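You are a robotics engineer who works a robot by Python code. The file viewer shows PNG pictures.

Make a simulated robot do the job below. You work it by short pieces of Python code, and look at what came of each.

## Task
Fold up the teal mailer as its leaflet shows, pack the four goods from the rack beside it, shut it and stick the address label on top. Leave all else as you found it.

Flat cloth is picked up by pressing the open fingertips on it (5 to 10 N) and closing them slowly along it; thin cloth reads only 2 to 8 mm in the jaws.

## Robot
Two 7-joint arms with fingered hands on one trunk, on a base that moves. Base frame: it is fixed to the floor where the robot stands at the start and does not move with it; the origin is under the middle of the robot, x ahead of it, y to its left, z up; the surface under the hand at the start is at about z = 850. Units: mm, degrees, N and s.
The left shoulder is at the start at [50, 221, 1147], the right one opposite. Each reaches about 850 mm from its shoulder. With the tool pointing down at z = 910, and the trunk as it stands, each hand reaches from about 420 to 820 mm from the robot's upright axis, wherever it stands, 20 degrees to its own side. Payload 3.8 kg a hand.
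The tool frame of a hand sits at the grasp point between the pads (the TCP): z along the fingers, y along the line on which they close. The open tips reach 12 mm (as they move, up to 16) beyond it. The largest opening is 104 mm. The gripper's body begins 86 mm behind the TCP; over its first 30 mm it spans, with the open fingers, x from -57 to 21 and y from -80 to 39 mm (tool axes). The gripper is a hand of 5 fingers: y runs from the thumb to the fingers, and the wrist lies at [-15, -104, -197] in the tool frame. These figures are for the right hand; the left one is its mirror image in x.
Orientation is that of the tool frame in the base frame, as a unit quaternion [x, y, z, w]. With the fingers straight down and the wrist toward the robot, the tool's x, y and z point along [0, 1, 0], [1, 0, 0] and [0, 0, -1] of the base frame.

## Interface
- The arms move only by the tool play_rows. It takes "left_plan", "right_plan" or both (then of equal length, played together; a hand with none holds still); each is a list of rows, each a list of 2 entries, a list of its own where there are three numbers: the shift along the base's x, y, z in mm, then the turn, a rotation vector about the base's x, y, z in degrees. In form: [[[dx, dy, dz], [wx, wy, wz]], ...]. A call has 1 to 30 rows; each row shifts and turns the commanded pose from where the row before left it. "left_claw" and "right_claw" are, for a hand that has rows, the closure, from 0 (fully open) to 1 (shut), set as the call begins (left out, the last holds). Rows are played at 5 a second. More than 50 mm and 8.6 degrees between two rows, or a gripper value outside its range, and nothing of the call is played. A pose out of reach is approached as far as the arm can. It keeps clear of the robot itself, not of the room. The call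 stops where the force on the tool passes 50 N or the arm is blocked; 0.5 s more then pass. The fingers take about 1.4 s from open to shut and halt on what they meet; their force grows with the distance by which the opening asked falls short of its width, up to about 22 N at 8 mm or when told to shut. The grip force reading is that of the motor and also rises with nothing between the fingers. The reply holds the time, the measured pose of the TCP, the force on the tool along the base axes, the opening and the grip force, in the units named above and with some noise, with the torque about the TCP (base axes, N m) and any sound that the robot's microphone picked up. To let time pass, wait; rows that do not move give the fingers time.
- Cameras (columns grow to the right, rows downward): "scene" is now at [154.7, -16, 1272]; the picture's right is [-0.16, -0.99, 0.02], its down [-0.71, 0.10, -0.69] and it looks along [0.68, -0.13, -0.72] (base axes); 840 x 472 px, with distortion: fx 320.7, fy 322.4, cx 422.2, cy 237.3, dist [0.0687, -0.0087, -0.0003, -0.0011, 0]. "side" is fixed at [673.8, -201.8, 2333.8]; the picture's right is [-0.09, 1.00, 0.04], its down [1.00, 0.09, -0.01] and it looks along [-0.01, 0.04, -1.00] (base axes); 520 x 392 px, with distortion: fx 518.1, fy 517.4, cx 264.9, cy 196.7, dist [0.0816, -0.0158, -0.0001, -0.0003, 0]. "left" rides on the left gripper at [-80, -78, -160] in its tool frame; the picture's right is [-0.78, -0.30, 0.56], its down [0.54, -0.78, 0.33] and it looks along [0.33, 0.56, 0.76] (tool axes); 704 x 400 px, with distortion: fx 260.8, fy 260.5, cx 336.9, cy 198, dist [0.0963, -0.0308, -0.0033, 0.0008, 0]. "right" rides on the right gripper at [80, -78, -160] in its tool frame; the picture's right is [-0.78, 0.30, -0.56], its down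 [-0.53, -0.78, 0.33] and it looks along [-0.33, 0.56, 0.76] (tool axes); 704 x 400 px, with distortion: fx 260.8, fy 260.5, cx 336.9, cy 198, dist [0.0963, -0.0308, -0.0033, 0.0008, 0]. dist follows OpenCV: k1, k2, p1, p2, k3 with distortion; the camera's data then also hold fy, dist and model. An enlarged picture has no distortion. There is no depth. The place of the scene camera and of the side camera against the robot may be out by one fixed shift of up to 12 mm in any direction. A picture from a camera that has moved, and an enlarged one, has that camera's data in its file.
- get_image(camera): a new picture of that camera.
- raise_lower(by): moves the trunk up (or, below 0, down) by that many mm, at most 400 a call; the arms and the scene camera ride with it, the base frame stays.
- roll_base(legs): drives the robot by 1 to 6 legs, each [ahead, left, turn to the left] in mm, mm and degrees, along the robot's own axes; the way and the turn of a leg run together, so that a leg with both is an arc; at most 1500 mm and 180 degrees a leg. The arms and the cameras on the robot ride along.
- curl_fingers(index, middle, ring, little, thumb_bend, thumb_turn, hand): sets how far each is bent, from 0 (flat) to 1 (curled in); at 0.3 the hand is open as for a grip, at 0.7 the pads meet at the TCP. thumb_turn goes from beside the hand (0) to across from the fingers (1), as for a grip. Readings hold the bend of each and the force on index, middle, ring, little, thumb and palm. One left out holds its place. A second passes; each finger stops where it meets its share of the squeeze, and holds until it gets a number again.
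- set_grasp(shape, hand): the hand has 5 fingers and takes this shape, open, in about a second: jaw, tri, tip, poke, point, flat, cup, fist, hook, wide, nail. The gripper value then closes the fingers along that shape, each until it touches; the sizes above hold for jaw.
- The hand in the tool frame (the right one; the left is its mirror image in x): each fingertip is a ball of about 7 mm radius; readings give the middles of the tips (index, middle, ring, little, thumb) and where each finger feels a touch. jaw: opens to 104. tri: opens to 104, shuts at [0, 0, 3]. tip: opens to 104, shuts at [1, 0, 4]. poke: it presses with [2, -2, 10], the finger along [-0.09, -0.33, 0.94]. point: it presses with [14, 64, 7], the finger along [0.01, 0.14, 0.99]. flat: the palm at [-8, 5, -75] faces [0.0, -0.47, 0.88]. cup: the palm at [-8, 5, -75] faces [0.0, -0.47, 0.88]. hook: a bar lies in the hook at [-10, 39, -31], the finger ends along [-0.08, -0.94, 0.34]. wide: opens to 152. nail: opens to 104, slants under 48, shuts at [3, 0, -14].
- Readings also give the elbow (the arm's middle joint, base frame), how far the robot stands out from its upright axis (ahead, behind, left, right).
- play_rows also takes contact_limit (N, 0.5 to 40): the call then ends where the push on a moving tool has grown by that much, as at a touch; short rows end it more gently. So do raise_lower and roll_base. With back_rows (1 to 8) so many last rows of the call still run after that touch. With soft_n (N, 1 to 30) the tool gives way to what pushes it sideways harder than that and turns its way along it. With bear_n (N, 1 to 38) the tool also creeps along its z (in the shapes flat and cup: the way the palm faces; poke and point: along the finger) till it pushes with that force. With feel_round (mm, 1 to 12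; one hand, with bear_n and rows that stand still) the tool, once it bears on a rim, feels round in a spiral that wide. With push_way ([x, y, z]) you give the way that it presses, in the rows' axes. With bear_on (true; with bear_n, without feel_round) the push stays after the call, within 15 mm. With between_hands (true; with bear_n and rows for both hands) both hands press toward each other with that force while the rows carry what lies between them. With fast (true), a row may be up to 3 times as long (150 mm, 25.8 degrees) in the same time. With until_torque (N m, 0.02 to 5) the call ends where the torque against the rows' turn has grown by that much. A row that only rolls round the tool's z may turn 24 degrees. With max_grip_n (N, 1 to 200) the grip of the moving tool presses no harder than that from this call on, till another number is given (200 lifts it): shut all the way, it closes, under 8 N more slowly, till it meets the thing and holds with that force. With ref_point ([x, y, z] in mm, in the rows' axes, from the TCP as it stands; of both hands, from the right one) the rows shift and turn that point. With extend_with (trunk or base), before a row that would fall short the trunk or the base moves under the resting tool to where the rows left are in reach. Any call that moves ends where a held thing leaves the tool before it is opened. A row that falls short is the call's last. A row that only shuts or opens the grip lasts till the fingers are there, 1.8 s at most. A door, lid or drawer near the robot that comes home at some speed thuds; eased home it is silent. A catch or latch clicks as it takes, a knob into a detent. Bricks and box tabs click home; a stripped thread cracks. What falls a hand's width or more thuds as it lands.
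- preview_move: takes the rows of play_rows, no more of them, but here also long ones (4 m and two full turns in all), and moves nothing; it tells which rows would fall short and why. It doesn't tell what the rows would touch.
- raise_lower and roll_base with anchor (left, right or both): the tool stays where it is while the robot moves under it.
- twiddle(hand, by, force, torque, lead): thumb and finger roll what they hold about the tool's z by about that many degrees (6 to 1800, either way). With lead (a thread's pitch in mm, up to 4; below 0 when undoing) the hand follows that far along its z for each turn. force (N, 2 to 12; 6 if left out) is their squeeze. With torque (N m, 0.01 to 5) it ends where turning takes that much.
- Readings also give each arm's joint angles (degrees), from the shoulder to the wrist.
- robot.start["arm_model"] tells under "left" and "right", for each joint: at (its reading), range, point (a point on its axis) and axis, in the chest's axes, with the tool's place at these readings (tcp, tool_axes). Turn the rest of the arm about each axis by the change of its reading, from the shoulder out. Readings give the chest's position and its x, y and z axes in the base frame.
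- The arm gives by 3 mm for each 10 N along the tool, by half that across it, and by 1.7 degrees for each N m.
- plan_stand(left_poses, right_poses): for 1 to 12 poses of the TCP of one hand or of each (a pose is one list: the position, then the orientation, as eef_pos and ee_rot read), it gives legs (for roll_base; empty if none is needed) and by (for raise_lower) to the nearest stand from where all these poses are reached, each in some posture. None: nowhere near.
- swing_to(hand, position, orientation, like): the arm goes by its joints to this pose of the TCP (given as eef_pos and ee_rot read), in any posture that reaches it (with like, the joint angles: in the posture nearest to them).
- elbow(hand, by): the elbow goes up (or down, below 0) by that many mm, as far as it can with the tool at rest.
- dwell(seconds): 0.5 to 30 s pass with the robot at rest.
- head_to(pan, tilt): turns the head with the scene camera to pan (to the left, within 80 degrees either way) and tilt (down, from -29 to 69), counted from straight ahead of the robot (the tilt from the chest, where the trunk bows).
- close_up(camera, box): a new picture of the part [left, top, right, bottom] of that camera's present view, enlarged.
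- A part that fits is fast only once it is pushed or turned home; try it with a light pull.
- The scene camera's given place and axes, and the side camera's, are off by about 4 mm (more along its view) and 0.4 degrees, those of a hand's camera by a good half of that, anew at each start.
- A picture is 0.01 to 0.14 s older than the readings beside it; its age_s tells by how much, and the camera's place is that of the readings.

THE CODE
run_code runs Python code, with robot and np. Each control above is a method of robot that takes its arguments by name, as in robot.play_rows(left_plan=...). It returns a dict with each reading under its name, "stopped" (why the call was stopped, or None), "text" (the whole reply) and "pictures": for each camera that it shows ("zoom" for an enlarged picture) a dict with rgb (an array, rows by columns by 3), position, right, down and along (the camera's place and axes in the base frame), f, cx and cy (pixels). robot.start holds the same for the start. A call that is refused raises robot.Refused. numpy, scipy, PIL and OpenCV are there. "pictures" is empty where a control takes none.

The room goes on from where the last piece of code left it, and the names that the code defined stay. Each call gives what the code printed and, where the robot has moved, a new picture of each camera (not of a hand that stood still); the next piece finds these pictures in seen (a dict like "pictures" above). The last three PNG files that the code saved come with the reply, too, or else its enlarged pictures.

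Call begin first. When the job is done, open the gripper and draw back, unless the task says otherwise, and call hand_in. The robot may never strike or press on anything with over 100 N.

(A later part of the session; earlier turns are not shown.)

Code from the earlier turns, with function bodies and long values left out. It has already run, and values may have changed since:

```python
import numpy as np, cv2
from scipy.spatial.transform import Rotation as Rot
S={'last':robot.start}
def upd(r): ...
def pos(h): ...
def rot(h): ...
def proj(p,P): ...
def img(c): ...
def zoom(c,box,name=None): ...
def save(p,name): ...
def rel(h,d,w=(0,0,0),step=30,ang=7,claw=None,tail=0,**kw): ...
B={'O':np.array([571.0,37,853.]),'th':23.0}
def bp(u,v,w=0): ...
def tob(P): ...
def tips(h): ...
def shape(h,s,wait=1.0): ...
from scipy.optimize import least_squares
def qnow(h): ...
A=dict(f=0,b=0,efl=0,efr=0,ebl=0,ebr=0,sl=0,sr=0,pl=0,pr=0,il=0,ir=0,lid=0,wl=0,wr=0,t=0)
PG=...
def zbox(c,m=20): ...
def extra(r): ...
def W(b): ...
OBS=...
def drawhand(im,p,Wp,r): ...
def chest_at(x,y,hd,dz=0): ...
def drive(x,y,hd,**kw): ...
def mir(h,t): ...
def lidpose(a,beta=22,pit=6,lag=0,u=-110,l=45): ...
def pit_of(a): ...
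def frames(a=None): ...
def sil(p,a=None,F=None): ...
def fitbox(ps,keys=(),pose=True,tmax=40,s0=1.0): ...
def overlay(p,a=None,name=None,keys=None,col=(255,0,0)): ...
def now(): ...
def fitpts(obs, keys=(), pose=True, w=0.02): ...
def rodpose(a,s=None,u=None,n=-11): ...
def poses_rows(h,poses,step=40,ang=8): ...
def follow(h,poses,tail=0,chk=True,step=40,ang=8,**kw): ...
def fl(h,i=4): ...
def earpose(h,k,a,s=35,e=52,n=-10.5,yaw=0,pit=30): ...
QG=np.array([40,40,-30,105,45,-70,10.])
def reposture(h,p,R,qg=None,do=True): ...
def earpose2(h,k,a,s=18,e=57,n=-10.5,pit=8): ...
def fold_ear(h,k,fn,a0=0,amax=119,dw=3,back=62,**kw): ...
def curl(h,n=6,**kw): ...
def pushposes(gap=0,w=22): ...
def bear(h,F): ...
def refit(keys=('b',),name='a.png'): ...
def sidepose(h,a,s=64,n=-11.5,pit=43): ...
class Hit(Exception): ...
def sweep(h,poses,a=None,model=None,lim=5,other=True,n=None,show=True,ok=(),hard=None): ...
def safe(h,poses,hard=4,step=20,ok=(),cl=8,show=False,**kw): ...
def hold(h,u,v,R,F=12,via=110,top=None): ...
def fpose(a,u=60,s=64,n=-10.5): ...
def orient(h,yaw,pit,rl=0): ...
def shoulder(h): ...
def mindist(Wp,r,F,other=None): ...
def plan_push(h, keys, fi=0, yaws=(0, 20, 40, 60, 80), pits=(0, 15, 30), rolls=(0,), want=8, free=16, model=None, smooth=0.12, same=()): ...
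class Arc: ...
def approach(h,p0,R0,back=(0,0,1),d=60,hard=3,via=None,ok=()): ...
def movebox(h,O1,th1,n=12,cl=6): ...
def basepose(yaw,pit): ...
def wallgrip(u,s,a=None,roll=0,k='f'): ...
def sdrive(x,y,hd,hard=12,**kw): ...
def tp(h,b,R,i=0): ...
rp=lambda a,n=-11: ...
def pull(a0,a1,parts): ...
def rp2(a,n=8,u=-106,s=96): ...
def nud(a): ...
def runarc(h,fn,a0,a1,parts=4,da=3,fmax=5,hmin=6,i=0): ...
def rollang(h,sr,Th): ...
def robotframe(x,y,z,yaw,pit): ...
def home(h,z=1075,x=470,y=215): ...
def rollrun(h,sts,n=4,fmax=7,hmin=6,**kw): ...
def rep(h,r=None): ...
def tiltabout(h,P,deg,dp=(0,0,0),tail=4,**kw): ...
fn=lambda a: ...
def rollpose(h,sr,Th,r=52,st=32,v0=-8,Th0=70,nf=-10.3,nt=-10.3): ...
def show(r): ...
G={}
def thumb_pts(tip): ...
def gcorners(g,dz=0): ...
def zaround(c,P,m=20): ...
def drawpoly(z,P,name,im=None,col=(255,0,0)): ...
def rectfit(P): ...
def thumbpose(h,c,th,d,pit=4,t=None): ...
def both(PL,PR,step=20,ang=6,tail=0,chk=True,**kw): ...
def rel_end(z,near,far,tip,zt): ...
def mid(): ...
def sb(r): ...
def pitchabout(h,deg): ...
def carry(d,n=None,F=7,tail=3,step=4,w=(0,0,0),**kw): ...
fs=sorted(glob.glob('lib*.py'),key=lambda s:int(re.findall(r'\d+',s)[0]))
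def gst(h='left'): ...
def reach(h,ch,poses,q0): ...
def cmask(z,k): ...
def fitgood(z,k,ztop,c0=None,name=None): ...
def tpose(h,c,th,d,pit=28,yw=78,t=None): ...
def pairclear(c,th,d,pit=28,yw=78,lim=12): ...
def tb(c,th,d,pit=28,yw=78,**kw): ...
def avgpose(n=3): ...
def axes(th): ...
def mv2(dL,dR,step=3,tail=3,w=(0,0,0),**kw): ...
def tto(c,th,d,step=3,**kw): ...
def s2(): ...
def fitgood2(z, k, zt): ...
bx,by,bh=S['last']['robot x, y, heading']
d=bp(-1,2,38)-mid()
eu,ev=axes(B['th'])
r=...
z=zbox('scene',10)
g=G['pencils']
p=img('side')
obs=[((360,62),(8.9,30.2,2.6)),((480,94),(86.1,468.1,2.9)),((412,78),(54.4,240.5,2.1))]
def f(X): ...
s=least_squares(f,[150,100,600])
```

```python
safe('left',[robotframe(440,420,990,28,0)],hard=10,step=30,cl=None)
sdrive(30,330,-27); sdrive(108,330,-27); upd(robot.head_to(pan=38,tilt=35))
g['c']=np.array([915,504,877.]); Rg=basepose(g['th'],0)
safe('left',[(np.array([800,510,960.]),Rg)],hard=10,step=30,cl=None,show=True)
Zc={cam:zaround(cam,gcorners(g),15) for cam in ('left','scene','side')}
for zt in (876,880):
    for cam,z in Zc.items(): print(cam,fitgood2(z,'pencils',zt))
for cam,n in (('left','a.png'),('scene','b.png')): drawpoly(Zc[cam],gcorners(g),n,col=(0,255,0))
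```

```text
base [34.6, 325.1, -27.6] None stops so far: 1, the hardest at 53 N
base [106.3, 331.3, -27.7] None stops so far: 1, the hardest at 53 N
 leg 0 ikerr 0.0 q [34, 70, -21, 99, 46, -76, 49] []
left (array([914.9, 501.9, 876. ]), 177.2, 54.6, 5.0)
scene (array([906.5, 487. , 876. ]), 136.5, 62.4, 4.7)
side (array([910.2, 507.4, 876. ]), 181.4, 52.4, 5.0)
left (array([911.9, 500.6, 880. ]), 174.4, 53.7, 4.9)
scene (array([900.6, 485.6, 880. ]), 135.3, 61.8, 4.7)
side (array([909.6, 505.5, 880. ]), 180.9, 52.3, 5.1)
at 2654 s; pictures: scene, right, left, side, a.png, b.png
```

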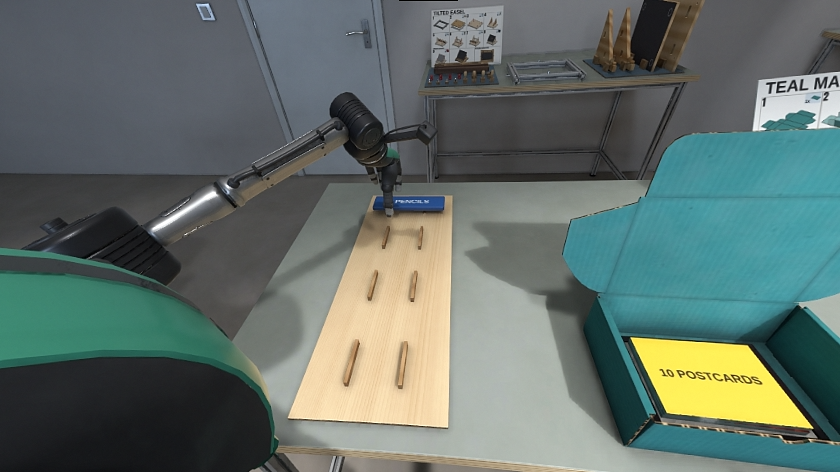

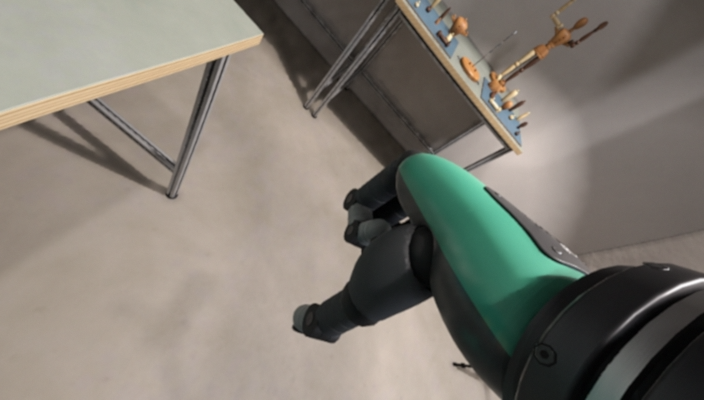

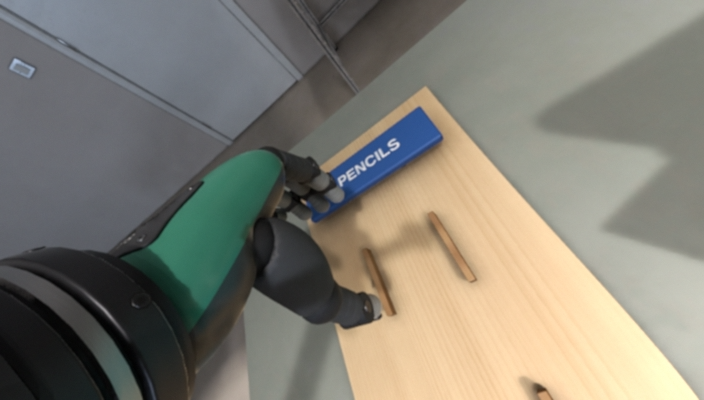

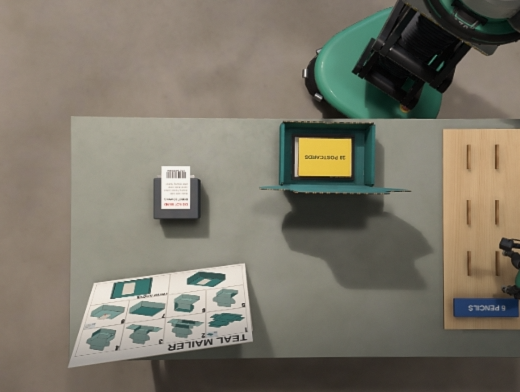

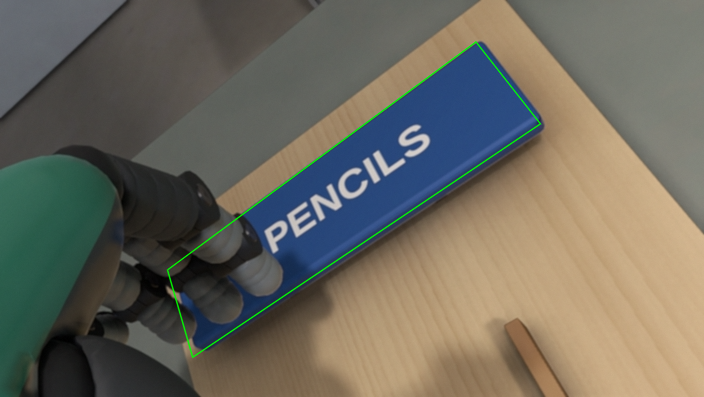

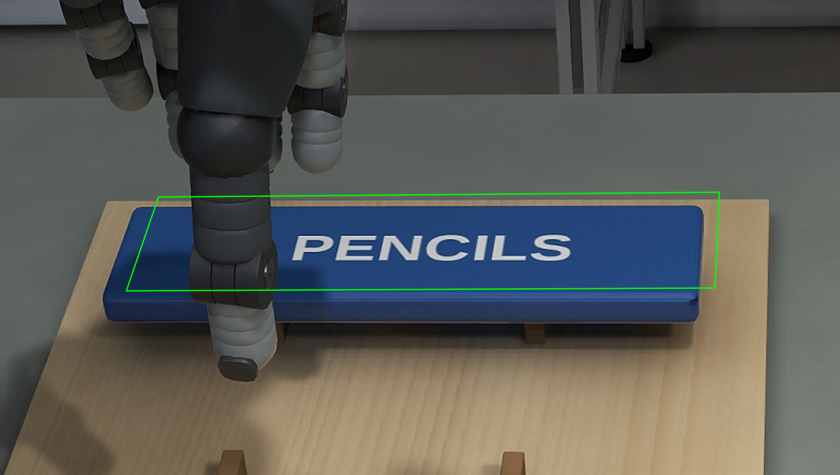

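```python
g['c']=np.array([915,503,878.]); g['th']=5.0; Rg=basepose(5,0); c=g['c']
follow('left',[(c+[0,2,45],Rg)],step=20,tail=2); follow('left',[(c+[0,2,16],Rg)],step=8,tail=2,contact_limit=2)
r=follow('left',[(np.array([c[0],c[1]+2,876.0]),Rg)],step=2,tail=3,contact_limit=1.5); gst()
za=zaround('left',gcorners(g),25); save(za,'a.png')
if not r['stopped']:
    r=rel('left',[0,0,0],tail=4,claw=0.45,max_grip_n=9); gst()
    r=rel('left',[0,0,0],tail=7,claw=0.6,max_grip_n=9); gst()
    r=rel('left',[0,0,8],step=2,tail=4); gst()
    r=upd(robot.dwell(seconds=3)); gst()
zs=zaround('scene',gcorners(g),15); save(zs,'b.png')
```

```text
w 76.0 ff [0.0, 0.0, 0.1, 0.0, 0.1, 0.0] F [-0.03 -0.15 -0.25] tipz [872.4 871.8 875.9 889.9 873.4] touch None
w 56.7 ff [0.0, 0.0, 0.0, 0.0, 0.0, 0.1] F [-0.01  0.11  0.05] tipz [872.7 871.9 874.9 888.  872.7] touch None
w 47.1 ff [4.5, 2.7, 1.2, 0.1, 8.6, 0.1] F [-0.07  0.21  0.04] tipz [871.8 871.5 875.2 887.8 872.2] touch [[-6.3, 25.4, 3.2], [11.0, 24.3, 3.7], [28.0, 25.1, 0.3], None, [-0.1, -27.6, 3.0]]
w 47.1 ff [4.6, 2.6, 1.5, 0.0, 8.6, 0.0] F [-0.09  0.49 -0.66] tipz [878.9 878.6 882.3 894.9 879.5] touch [[-5.8, 25.4, 3.9], [11.6, 24.7, 3.9], [27.8, 25.4, -0.1], None, [-0.6, -27.4, 2.8]]
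w 46.4 ff [4.8, 2.6, 1.2, 0.1, 8.4, 0.0] F [-0.03  0.03 -0.67] tipz [878.7 878.8 881.7 895.1 879.5] touch [[-5.9, 25.2, 4.7], [11.0, 24.8, 3.4], [26.7, 24.4, 0.3], None, [0.0, -26.9, 2.6]]
at 2670 s; pictures: scene, left, side, a.png, b.png
```

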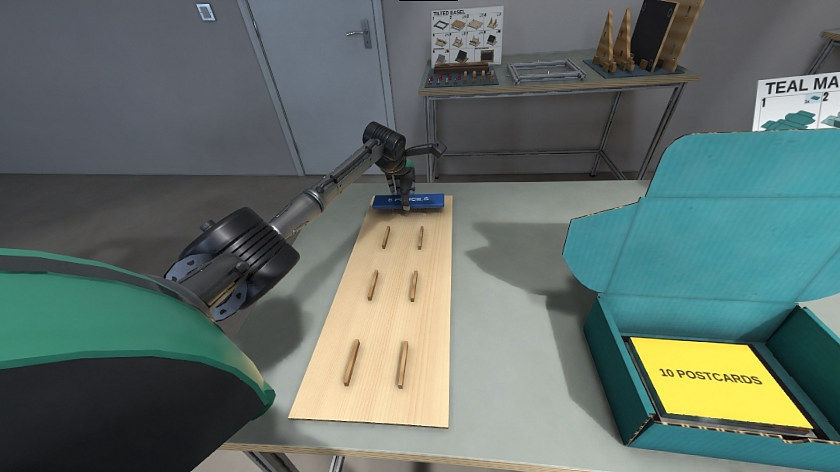

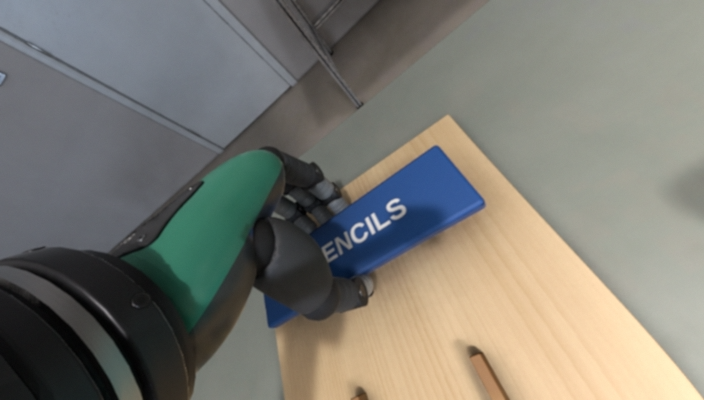

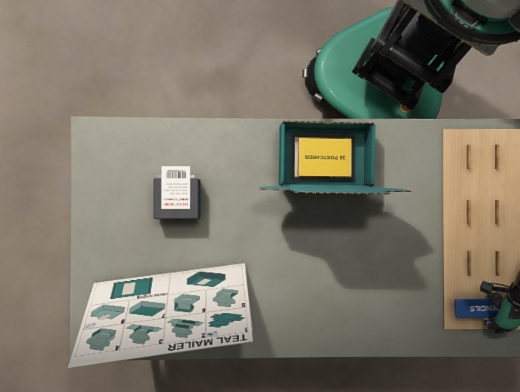

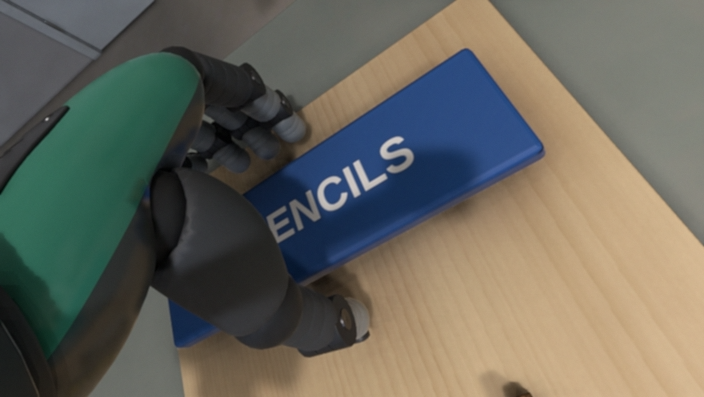

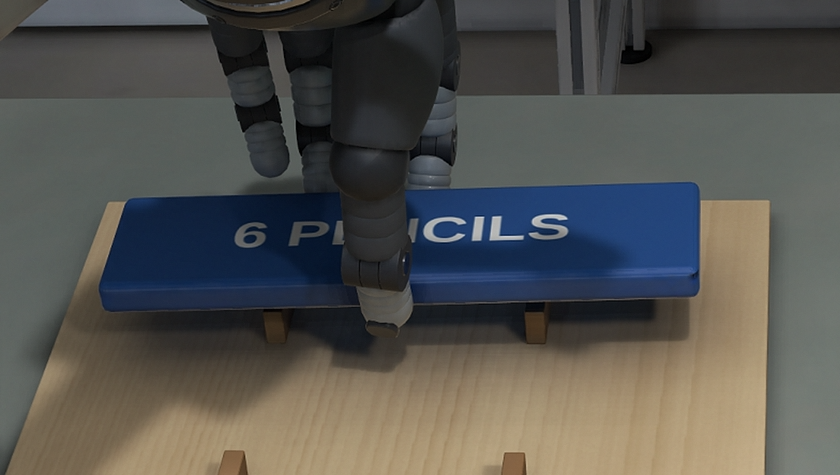

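```python
Rb=basepose(B['th'],0)
follow('left',[(pos('left')+[0,0,25],rot('left'))],step=6); follow('left',[(np.array([690,520,915.]),Rb)],step=18,tail=2); gst()
sdrive(20,300,S['last']['robot x, y, heading'][2]); print(pos('left'))
bh=S['last']['robot x, y, heading'][2]
r=upd(robot.roll_base(legs=[[0,0,float(3-bh)]],anchor='left')); print(r['robot x, y, heading'],r['stopped'],pos('left')); gst()
follow('left',[(np.array([520,570,925.]),Rb)],step=18,tail=2)
sdrive(10,30,S['last']['robot x, y, heading'][2]); upd(robot.head_to(pan=10,tilt=42)); gst(); print(pos('left'),pos('right'))
```

```text
w 45.6 ff [4.6, 2.8, 1.2, 0.0, 8.7, 0.0] F [-0.51 -0.06 -0.94] tipz [909.3 909.3 913.9 925.6 910.4] touch [[-6.8, 25.4, 3.4], [10.9, 25.9, 4.3], [27.7, 23.9, 0.4], None, [-0.5, -27.5, 2.1]]
Traceback (most recent call last):
  File "code254", line 3, in <module>
    sdrive(20,300,S['last']['robot x, y, heading'][2]); print(pos('left'))
    ~~~~~~^^^^^^^^^^^^^^^^^^^^^^^^^^^^^^^^^^^^^^^^^^^^
Hit: [('left', np.float64(2.3))]
at 2675 s; pictures: scene, left, side
```

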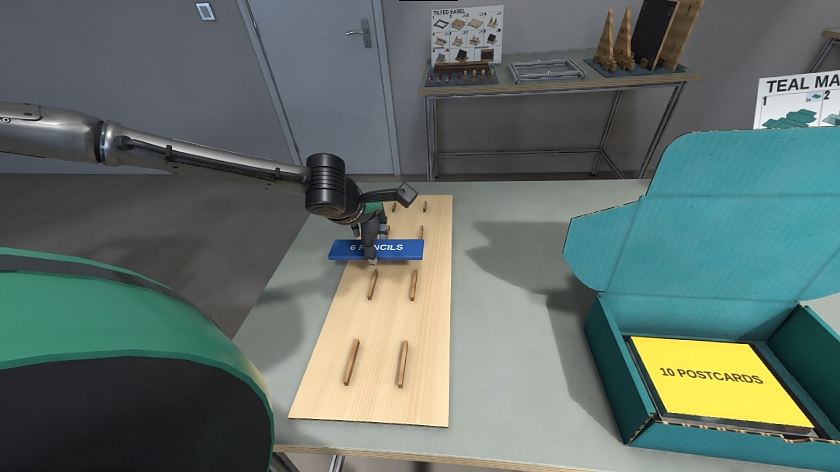

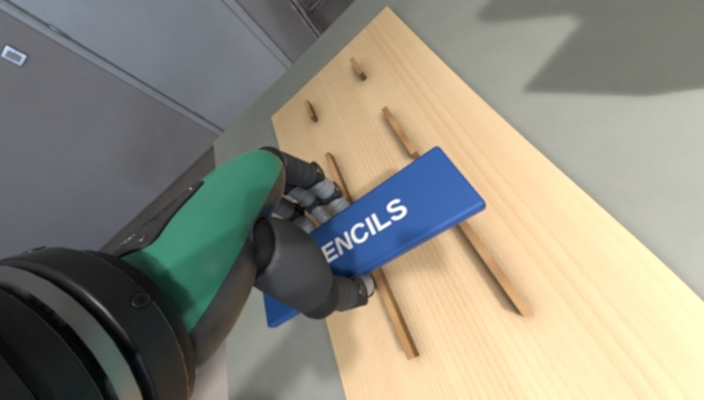

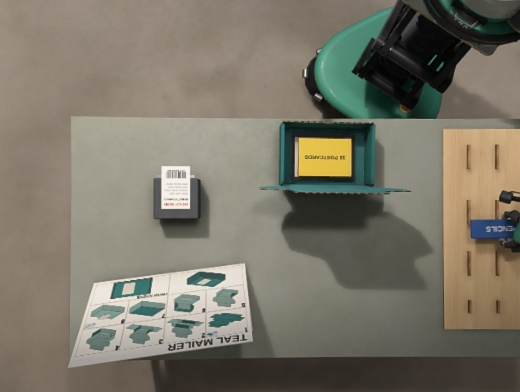

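```python
OBS['rack']=([690,490,860],4.8,[290,100,10])
sdrive(20,300,S['last']['robot x, y, heading'][2]); print(pos('left'),qnow('left').round())
bh=S['last']['robot x, y, heading'][2]
r=upd(robot.roll_base(legs=[[0,0,float(3-bh)]],anchor='left')); print(r['robot x, y, heading'],r['stopped'],pos('left'),qnow('left').round()); gst()
follow('left',[(np.array([520,570,925.]),Rb)],step=18,tail=2)
sdrive(10,30,S['last']['robot x, y, heading'][2]); upd(robot.head_to(pan=10,tilt=42)); gst(); print(pos('left'),pos('right'),qnow('left').round())
```

```text
base [19.1, 301.8, -27.5] None left_touch: [[-6.6, 26.1, 4.0], [10.1, 24.4, 4.9], [27.9, 24.9, 0.1], -, [-0.2, -26.9, 3.0]] / stops so far: 1, the hardest at 53 N
[606.3 489.  915.9] [  9. 108. -26. 123.  52. -50.  84.]
[22.2, 299.7, -24.0] None [606.1 488.5 916.2] [  2.  93. -10. 121.  49. -62.  73.]
w 45.9 ff [4.7, 3.0, 1.0, 0.1, 8.6, 0.1] F [ 0.8  0.4 -0.2] tipz [912.8 911.8 916.4 928.3 912.9] touch [[-6.8, 25.8, 4.1], [10.3, 25.1, 4.2], [26.7, 25.2, -0.5], None, [-0.4, -26.9, 3.1]]
base [8.2, 29.5, -24.1] None left_touch: [[-6.3, 26.1, 4.1], [10.7, 24.8, 4.3], [27.5, 25.3, 0.0], -, [0.1, -26.7, 3.6]] / stops so far: 1, the hardest at 53 N
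w 46.0 ff [4.9, 2.6, 0.8, 0.0, 8.3, 0.0] F [-0.4  0.6 -0.6] tipz [921.7 920.7 925.2 937.  921.6] touch [[-6.2, 26.1, 4.3], [11.0, 25.2, 4.0], [26.5, 25.5, -0.2], None, [-0.2, -27.3, 4.2]]
[505.6 298.  925. ] [  95.9 -601.  1049.1] [ 24. 128. -51. 136.  44. -32.  93.]
at 2684 s; pictures: scene, right, left, side
```

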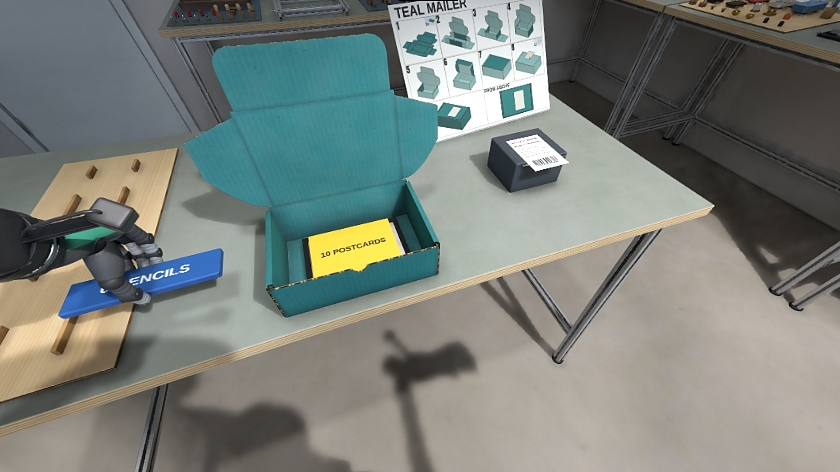

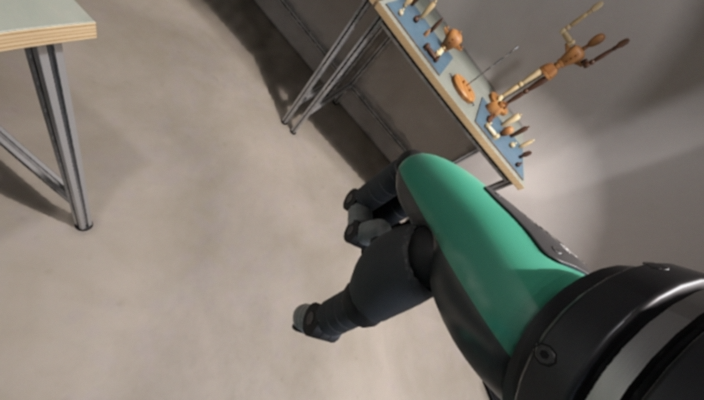

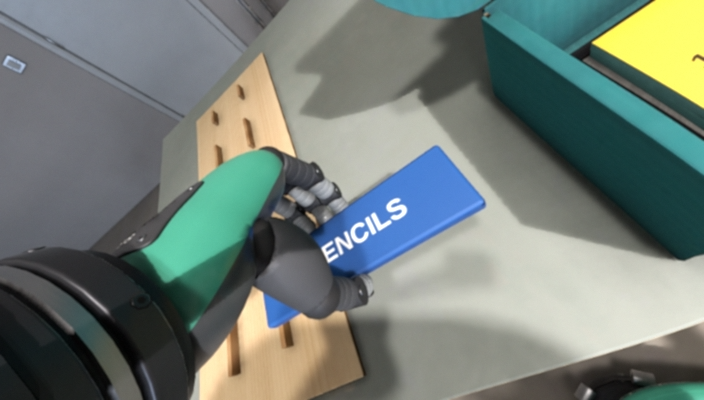

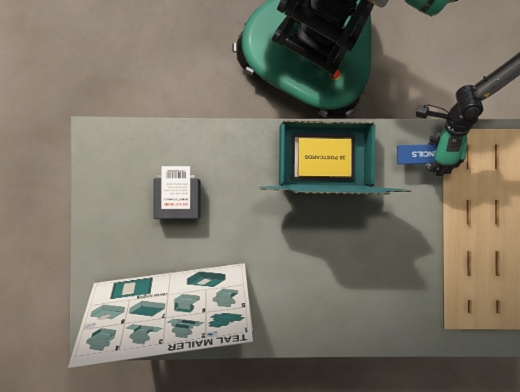

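```python
print(S['last']['left_elbow'])
follow('left',[(np.array([535,298,968.]),Rb)],step=12,tail=1)
r=upd(robot.elbow(hand='left',by=-220)); print(r['left_elbow'],qnow('left').round(),extra(r)[:200]); gst()
P=[(bp(-200,0,115),Rb),(bp(-2,2,115),Rb)]
safe('left',P,hard=8,step=18,cl=None,show=True,tail=2); gst(); print(qnow('left').round())
z=zbox('side',10); save(z,'a.png'); z=zbox('scene',10); save(z,'b.png')
```

```text
[206.5, 445.3, 1349.2]
[163.1, 504.1, 1160.3] [ 107.  115. -102.  132.   57.  -66.   52.] left_touch: [[-5.8, 25.8, 4.2], [10.5, 25.4, 4.1], [26.9, 25.4, -0.5], -, [-0.5, -26.0, 3.2]] / stops so far: 1, the hardest at 53 N
w 46.0 ff [4.9, 2.8, 0.6, 0.0, 8.3, 0.1] F [-0.8  0.5  0. ] tipz [964.9 963.5 968.2 980.2 964.4] touch [[-5.8, 25.8, 4.2], [10.5, 25.4, 4.1], [26.9, 25.4, -0.5], None, [-0.5, -26.0, 3.2]]
 leg 0 ikerr 0.0 q [107, 103, -104, 139, 52, -75, 69] []
 leg 1 ikerr 0.0 q [105, 58, -103, 124, 54, -86, 97] []
w 45.3 ff [4.3, 3.0, 0.9, 0.0, 8.5, 0.0] F [ 0.05  0.1  -0.45] tipz [966.2 964.9 969.3 981.5 966.1] touch [[-6.4, 25.8, 3.9], [11.0, 24.3, 4.4], [27.1, 25.7, 0.0], None, [0.1, -26.1, 2.5]]
[ 106.   57. -104.  123.   55.  -86.   97.]
at 2693 s; pictures: scene, left, side, a.png, b.png
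```

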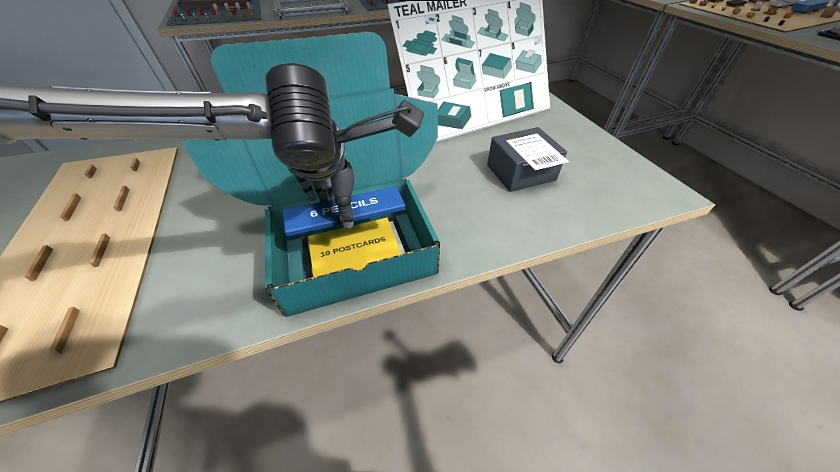

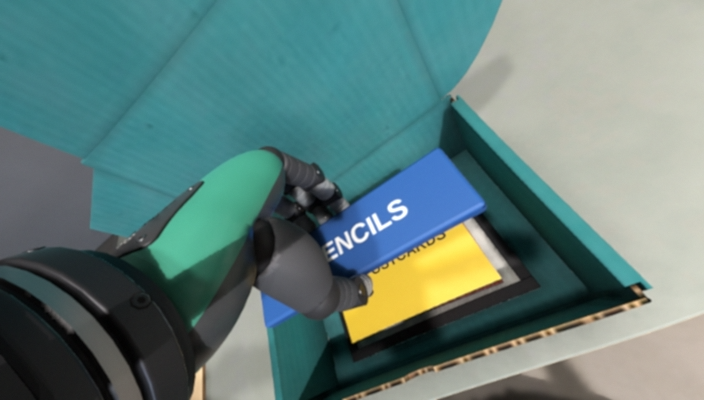

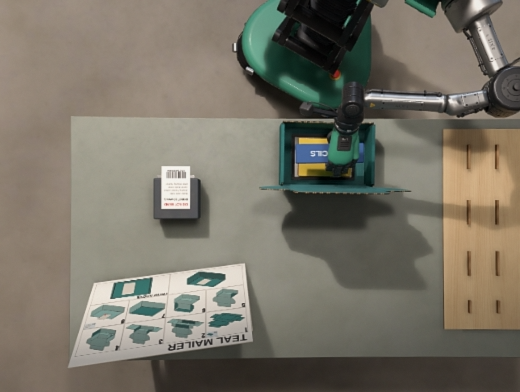

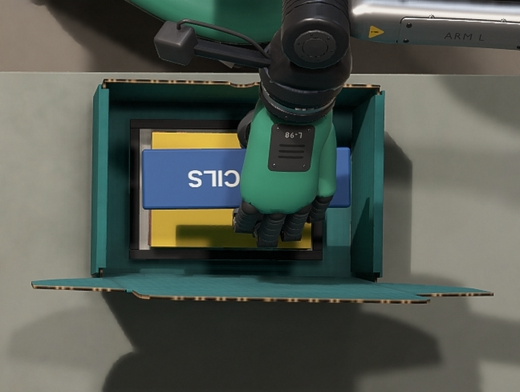

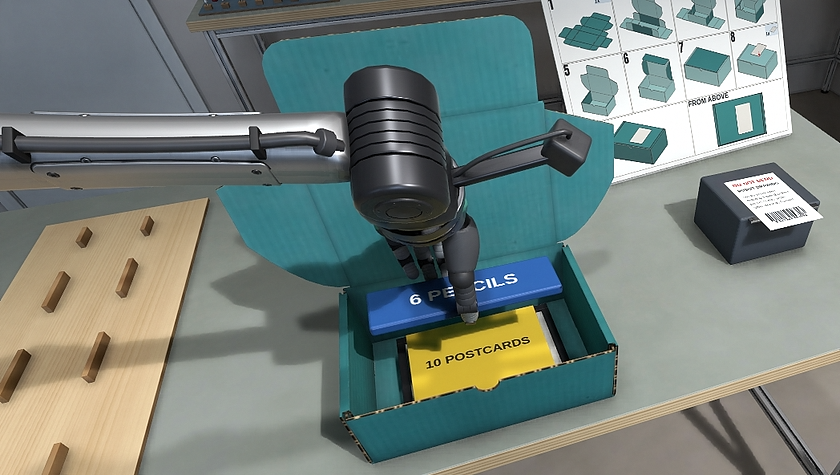

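```python
safe('left',[(bp(0,2,50),Rb)],hard=4,step=8,cl=3,tail=2); gst()
r=rel('left',[0,0,-20],step=1,contact_limit=1.2); r=upd(robot.dwell(seconds=0.5)); gst(); print(tob(pos('left')).round(1))
rel('left',[0,0,0.8],tail=1)
r=rel('left',[0,0,0],tail=4,claw=0.5); gst()
r=rel('left',[0,0,0],tail=5,claw=0.36); gst()
r=rel('left',[0,0,14],step=3,tail=3); gst()
safe('left',[(bp(0,0,115),Rb),(bp(-190,-10,125),Rb)],hard=4,step=18,cl=None)
z=zbox('side',10); save(z,'a.png'); z=zbox('scene',10); save(z,'b.png')
```

```text
w 45.5 ff [4.6, 2.9, 0.7, 0.0, 8.4, 0.0] F [ 0.31 -0.18 -0.8 ] tipz [897.3 896.1 900.4 913.  897.2] touch [[-5.5, 25.6, 4.3], [11.8, 25.1, 4.2], [27.6, 25.6, 0.8], None, [0.1, -25.5, 2.9]]
stopped: stopped in row 15 (left hand): the force on the tool changed by as much as was asked; the comma
w 45.3 ff [5.2, 2.7, 0.7, 0.1, 8.0, 0.1] F [ 0.34  0.1  -0.69] tipz [886.5 885.5 889.3 902.1 886.3] touch [[-6.9, 26.5, 5.7], [12.4, 25.6, 3.9], [26.3, 24.6, 0.0], None, [-0.5, -25.9, 2.8]]
[-2.3  2.1 36.8]
w 52.6 ff [0.0, 0.0, 0.0, 0.0, 0.1, 0.1] F [ 0.03 -0.07 -0.39] tipz [886.2 887.7 892.7 904.4 888.6] touch None
w 67.9 ff [0.0, 0.0, 0.0, 0.0, 0.1, 0.1] F [-0.04  0.04  0.17] tipz [887.2 888.  892.3 904.5 888.9] touch None
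w 67.9 ff [0.1, 0.0, 0.0, 0.0, 0.1, 0.1] F [0.27 0.04 0.02] tipz [897.6 898.4 902.6 914.7 899.4] touch None
at 2709 s; pictures: scene, left, side, a.png, b.png
```

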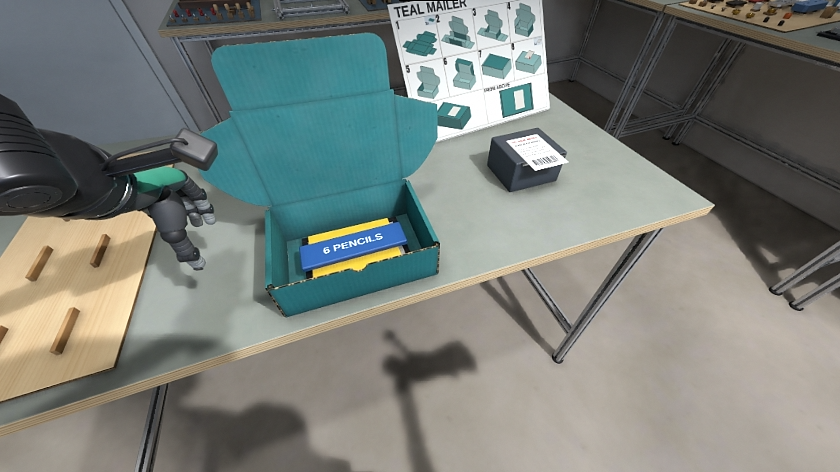

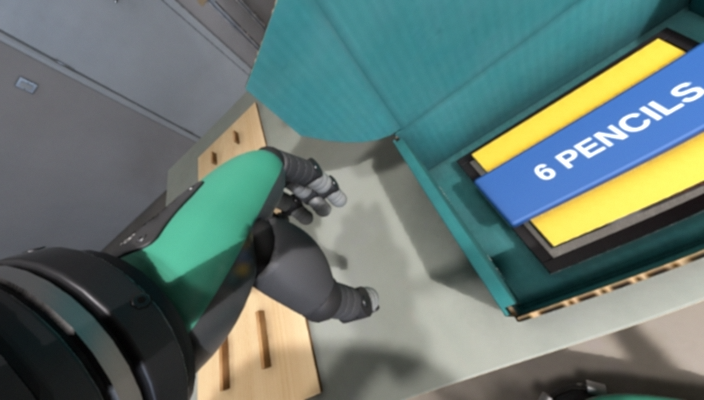

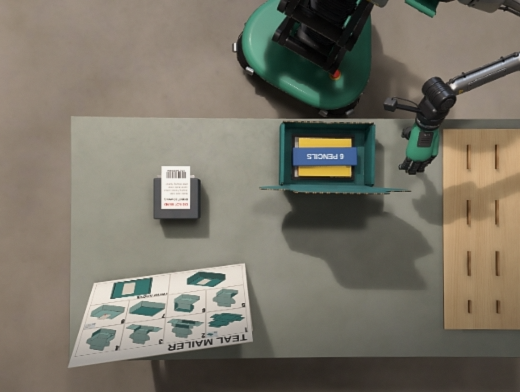

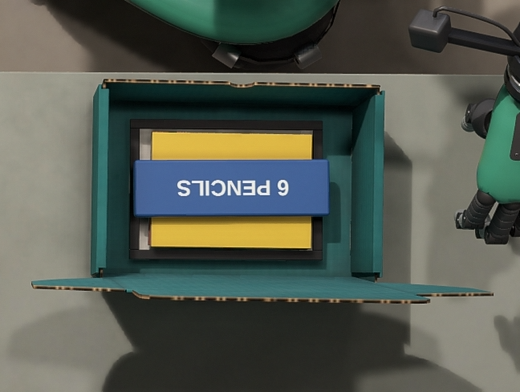

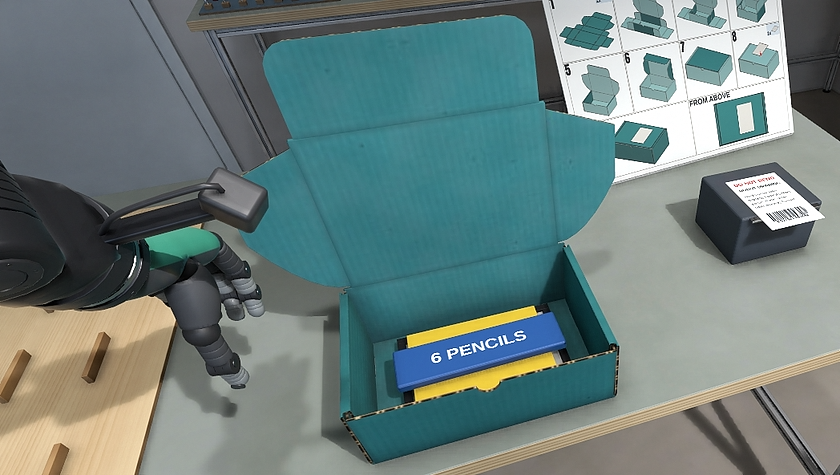

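```python
safe('left',[(np.array([540,230,1010.]),basepose(-10,10))],hard=6,step=25,cl=None)
sdrive(-40,-20,4.2)
p,R=home('left',z=1040,x=500,y=260); reposture('left',p,R)
upd(robot.head_to(pan=-28,tilt=28))
p=img('scene'); save(p,'c.png')
```

```text
base [-38.2, -21.4, 4.5] None stops so far: 1, the hardest at 53 N
q [24, 50, -1, 128, 48, -79, 20] err 0.0 near []
swung [ 24.  61.  -5. 128.  52. -71.  26.]
at 2717 s; pictures: scene, right, left, side, c.png
```

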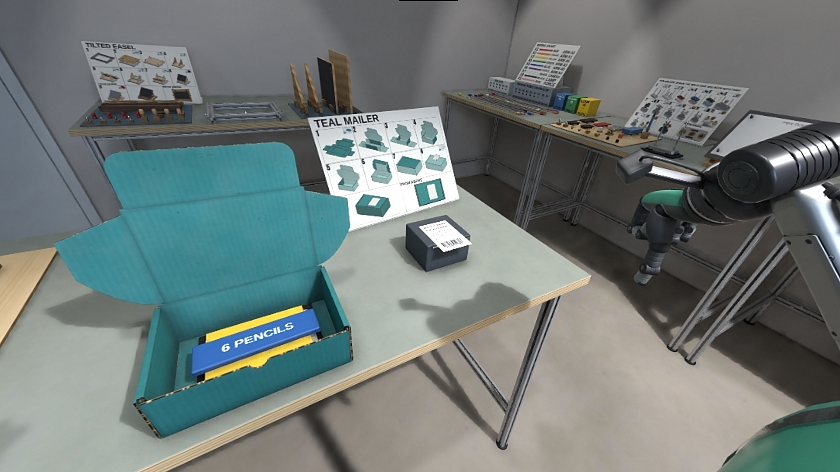

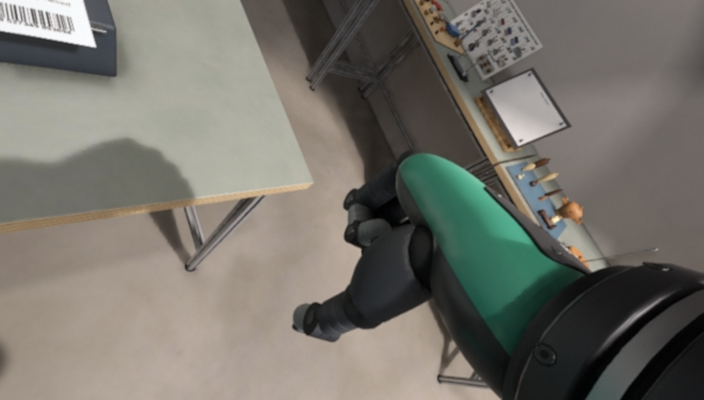

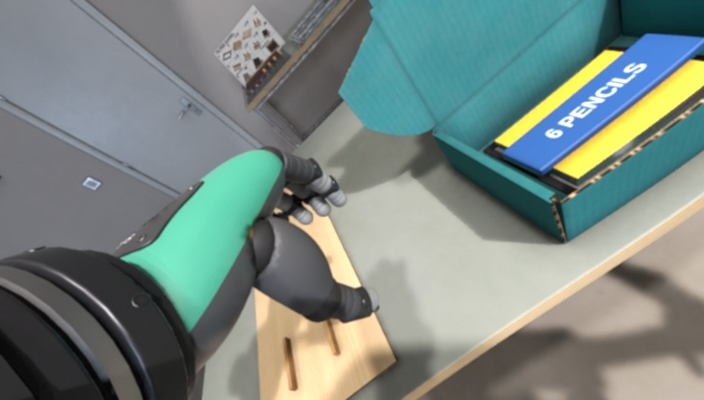

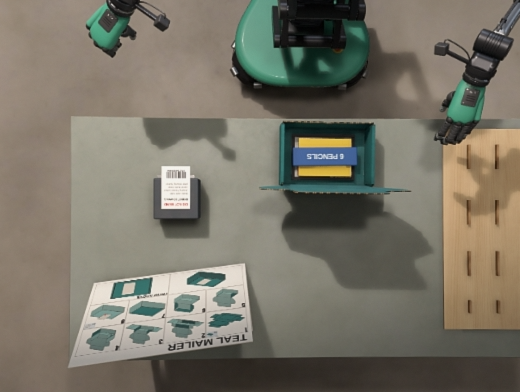

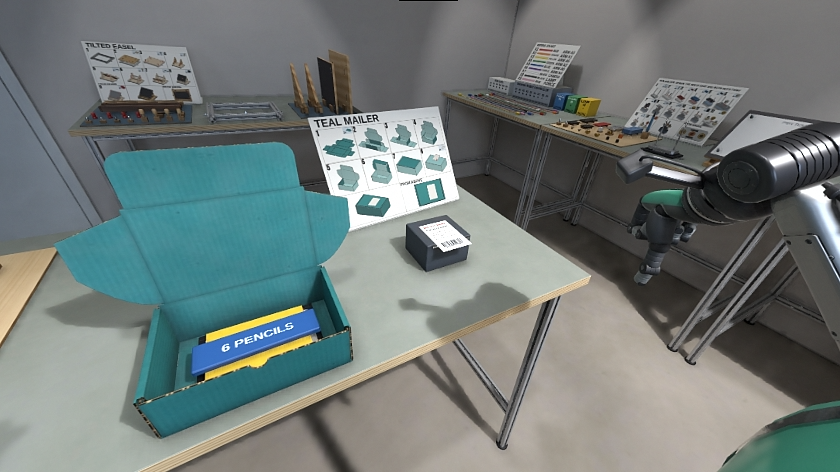

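```python
zoom('scene',[320,140,465,222],'a.png'); zoom('scene',[335,175,465,228],'b.png')
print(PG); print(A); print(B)
src=''.join(open(f).read() for f in fs)
i=src.find('def frames'); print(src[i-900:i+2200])
i=src.find('def ppt'); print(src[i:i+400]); i=src.find('def orient'); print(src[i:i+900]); i=src.find('def mindist'); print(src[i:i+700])
```

```text
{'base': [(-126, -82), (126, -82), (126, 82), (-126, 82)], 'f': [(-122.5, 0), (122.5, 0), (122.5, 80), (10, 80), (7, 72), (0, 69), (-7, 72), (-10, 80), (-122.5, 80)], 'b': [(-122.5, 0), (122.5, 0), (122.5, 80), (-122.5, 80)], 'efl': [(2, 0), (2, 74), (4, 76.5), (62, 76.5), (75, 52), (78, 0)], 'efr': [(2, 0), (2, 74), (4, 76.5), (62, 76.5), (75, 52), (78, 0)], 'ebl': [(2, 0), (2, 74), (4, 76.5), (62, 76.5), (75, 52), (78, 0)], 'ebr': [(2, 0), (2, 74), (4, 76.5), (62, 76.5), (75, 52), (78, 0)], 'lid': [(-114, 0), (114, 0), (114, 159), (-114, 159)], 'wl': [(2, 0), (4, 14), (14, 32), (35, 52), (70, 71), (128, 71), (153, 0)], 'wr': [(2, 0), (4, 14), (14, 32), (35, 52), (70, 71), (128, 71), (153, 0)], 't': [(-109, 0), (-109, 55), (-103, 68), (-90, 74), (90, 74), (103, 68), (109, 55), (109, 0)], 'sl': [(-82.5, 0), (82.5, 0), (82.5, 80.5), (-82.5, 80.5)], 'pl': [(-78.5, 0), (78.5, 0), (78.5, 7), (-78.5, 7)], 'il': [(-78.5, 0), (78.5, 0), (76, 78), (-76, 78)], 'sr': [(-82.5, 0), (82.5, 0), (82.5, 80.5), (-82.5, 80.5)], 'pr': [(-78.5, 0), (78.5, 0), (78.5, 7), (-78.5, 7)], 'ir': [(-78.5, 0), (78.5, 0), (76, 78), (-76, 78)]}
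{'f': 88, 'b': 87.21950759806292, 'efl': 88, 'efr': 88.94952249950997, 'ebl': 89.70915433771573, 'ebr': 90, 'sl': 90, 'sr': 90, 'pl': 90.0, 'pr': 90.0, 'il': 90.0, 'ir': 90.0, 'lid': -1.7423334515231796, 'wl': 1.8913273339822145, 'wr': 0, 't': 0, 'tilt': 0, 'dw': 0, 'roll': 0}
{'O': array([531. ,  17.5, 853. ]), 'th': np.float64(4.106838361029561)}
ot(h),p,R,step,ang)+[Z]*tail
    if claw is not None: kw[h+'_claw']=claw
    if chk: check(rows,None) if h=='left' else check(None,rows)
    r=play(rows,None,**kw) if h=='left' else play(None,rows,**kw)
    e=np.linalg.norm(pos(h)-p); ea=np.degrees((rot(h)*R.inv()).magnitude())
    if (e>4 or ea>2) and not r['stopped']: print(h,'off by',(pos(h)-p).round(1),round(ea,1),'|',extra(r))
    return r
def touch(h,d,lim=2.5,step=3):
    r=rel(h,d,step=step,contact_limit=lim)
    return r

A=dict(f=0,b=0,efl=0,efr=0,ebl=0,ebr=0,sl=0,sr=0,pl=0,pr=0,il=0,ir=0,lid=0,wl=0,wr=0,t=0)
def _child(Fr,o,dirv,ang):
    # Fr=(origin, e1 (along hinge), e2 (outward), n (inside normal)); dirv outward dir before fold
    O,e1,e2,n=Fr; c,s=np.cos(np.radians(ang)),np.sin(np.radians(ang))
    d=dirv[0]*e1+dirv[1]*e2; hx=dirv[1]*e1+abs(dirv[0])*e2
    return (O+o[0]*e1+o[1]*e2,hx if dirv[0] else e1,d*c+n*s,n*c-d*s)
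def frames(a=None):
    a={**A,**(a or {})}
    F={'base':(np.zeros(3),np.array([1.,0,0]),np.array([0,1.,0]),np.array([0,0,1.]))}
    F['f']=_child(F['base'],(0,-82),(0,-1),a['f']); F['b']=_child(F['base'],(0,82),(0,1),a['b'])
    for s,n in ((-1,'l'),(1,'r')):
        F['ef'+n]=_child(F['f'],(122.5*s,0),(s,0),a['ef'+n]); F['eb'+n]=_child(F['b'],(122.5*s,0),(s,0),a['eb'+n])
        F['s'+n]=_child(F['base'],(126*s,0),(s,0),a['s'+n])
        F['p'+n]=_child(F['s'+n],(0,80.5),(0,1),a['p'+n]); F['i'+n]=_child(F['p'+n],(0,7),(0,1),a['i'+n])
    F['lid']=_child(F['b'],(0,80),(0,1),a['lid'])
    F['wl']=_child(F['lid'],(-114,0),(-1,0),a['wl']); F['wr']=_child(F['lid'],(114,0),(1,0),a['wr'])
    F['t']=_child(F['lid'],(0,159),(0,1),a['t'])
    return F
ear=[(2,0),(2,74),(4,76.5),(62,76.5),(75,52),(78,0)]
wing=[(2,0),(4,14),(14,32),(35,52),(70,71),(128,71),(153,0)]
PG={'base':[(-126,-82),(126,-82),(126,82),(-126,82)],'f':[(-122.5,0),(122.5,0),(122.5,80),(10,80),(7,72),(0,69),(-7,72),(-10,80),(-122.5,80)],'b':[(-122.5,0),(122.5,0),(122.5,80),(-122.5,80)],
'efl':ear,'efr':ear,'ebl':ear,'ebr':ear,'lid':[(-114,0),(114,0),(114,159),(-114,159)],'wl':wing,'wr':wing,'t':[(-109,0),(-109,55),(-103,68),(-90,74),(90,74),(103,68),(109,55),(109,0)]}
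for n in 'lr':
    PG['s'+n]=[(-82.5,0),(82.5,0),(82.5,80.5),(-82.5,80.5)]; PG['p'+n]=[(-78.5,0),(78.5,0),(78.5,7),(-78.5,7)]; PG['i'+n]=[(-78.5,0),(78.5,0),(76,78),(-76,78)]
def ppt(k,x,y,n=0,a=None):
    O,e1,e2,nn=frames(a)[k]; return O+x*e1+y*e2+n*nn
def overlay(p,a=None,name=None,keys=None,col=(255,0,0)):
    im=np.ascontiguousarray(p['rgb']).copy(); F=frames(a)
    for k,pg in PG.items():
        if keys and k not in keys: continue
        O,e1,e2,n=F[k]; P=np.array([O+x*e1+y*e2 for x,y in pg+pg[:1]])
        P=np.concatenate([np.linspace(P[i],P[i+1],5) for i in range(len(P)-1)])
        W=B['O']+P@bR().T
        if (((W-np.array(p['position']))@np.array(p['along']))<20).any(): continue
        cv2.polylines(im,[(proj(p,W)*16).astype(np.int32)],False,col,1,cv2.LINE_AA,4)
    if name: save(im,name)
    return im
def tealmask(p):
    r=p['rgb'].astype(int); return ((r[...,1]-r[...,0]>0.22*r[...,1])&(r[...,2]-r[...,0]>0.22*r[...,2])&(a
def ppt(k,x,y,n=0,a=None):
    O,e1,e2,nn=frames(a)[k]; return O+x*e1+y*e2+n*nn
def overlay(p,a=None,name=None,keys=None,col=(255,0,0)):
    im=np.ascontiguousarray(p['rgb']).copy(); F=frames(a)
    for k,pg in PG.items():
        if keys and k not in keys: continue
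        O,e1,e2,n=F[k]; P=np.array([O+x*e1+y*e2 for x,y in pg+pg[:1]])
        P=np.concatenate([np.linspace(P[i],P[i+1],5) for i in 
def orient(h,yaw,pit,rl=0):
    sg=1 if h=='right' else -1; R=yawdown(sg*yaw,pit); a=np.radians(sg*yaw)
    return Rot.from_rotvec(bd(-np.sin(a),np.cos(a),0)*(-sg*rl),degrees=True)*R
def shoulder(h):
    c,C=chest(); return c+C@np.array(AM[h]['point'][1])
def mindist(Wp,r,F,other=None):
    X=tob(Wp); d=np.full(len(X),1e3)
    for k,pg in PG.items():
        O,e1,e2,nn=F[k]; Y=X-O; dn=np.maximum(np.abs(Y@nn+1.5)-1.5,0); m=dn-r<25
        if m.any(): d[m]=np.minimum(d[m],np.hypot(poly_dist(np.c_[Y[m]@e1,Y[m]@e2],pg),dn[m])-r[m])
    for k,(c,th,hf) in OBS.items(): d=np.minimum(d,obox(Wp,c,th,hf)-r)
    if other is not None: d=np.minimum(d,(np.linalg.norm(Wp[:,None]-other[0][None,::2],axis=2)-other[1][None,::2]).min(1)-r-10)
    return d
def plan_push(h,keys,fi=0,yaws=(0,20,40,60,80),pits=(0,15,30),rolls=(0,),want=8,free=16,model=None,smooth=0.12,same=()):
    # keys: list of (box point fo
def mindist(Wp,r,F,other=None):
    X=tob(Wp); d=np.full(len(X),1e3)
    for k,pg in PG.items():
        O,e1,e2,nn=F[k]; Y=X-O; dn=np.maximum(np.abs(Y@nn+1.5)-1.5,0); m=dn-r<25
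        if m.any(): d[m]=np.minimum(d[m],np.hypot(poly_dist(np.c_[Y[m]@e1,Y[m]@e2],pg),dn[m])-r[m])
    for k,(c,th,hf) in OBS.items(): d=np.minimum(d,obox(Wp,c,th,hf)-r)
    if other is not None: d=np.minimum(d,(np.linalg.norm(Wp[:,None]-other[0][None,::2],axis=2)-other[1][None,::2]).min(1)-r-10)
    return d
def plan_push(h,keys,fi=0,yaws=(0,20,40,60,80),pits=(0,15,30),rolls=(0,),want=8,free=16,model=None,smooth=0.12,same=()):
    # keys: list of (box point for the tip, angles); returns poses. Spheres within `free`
at 2717 s; pictures: a.png, b.png
```

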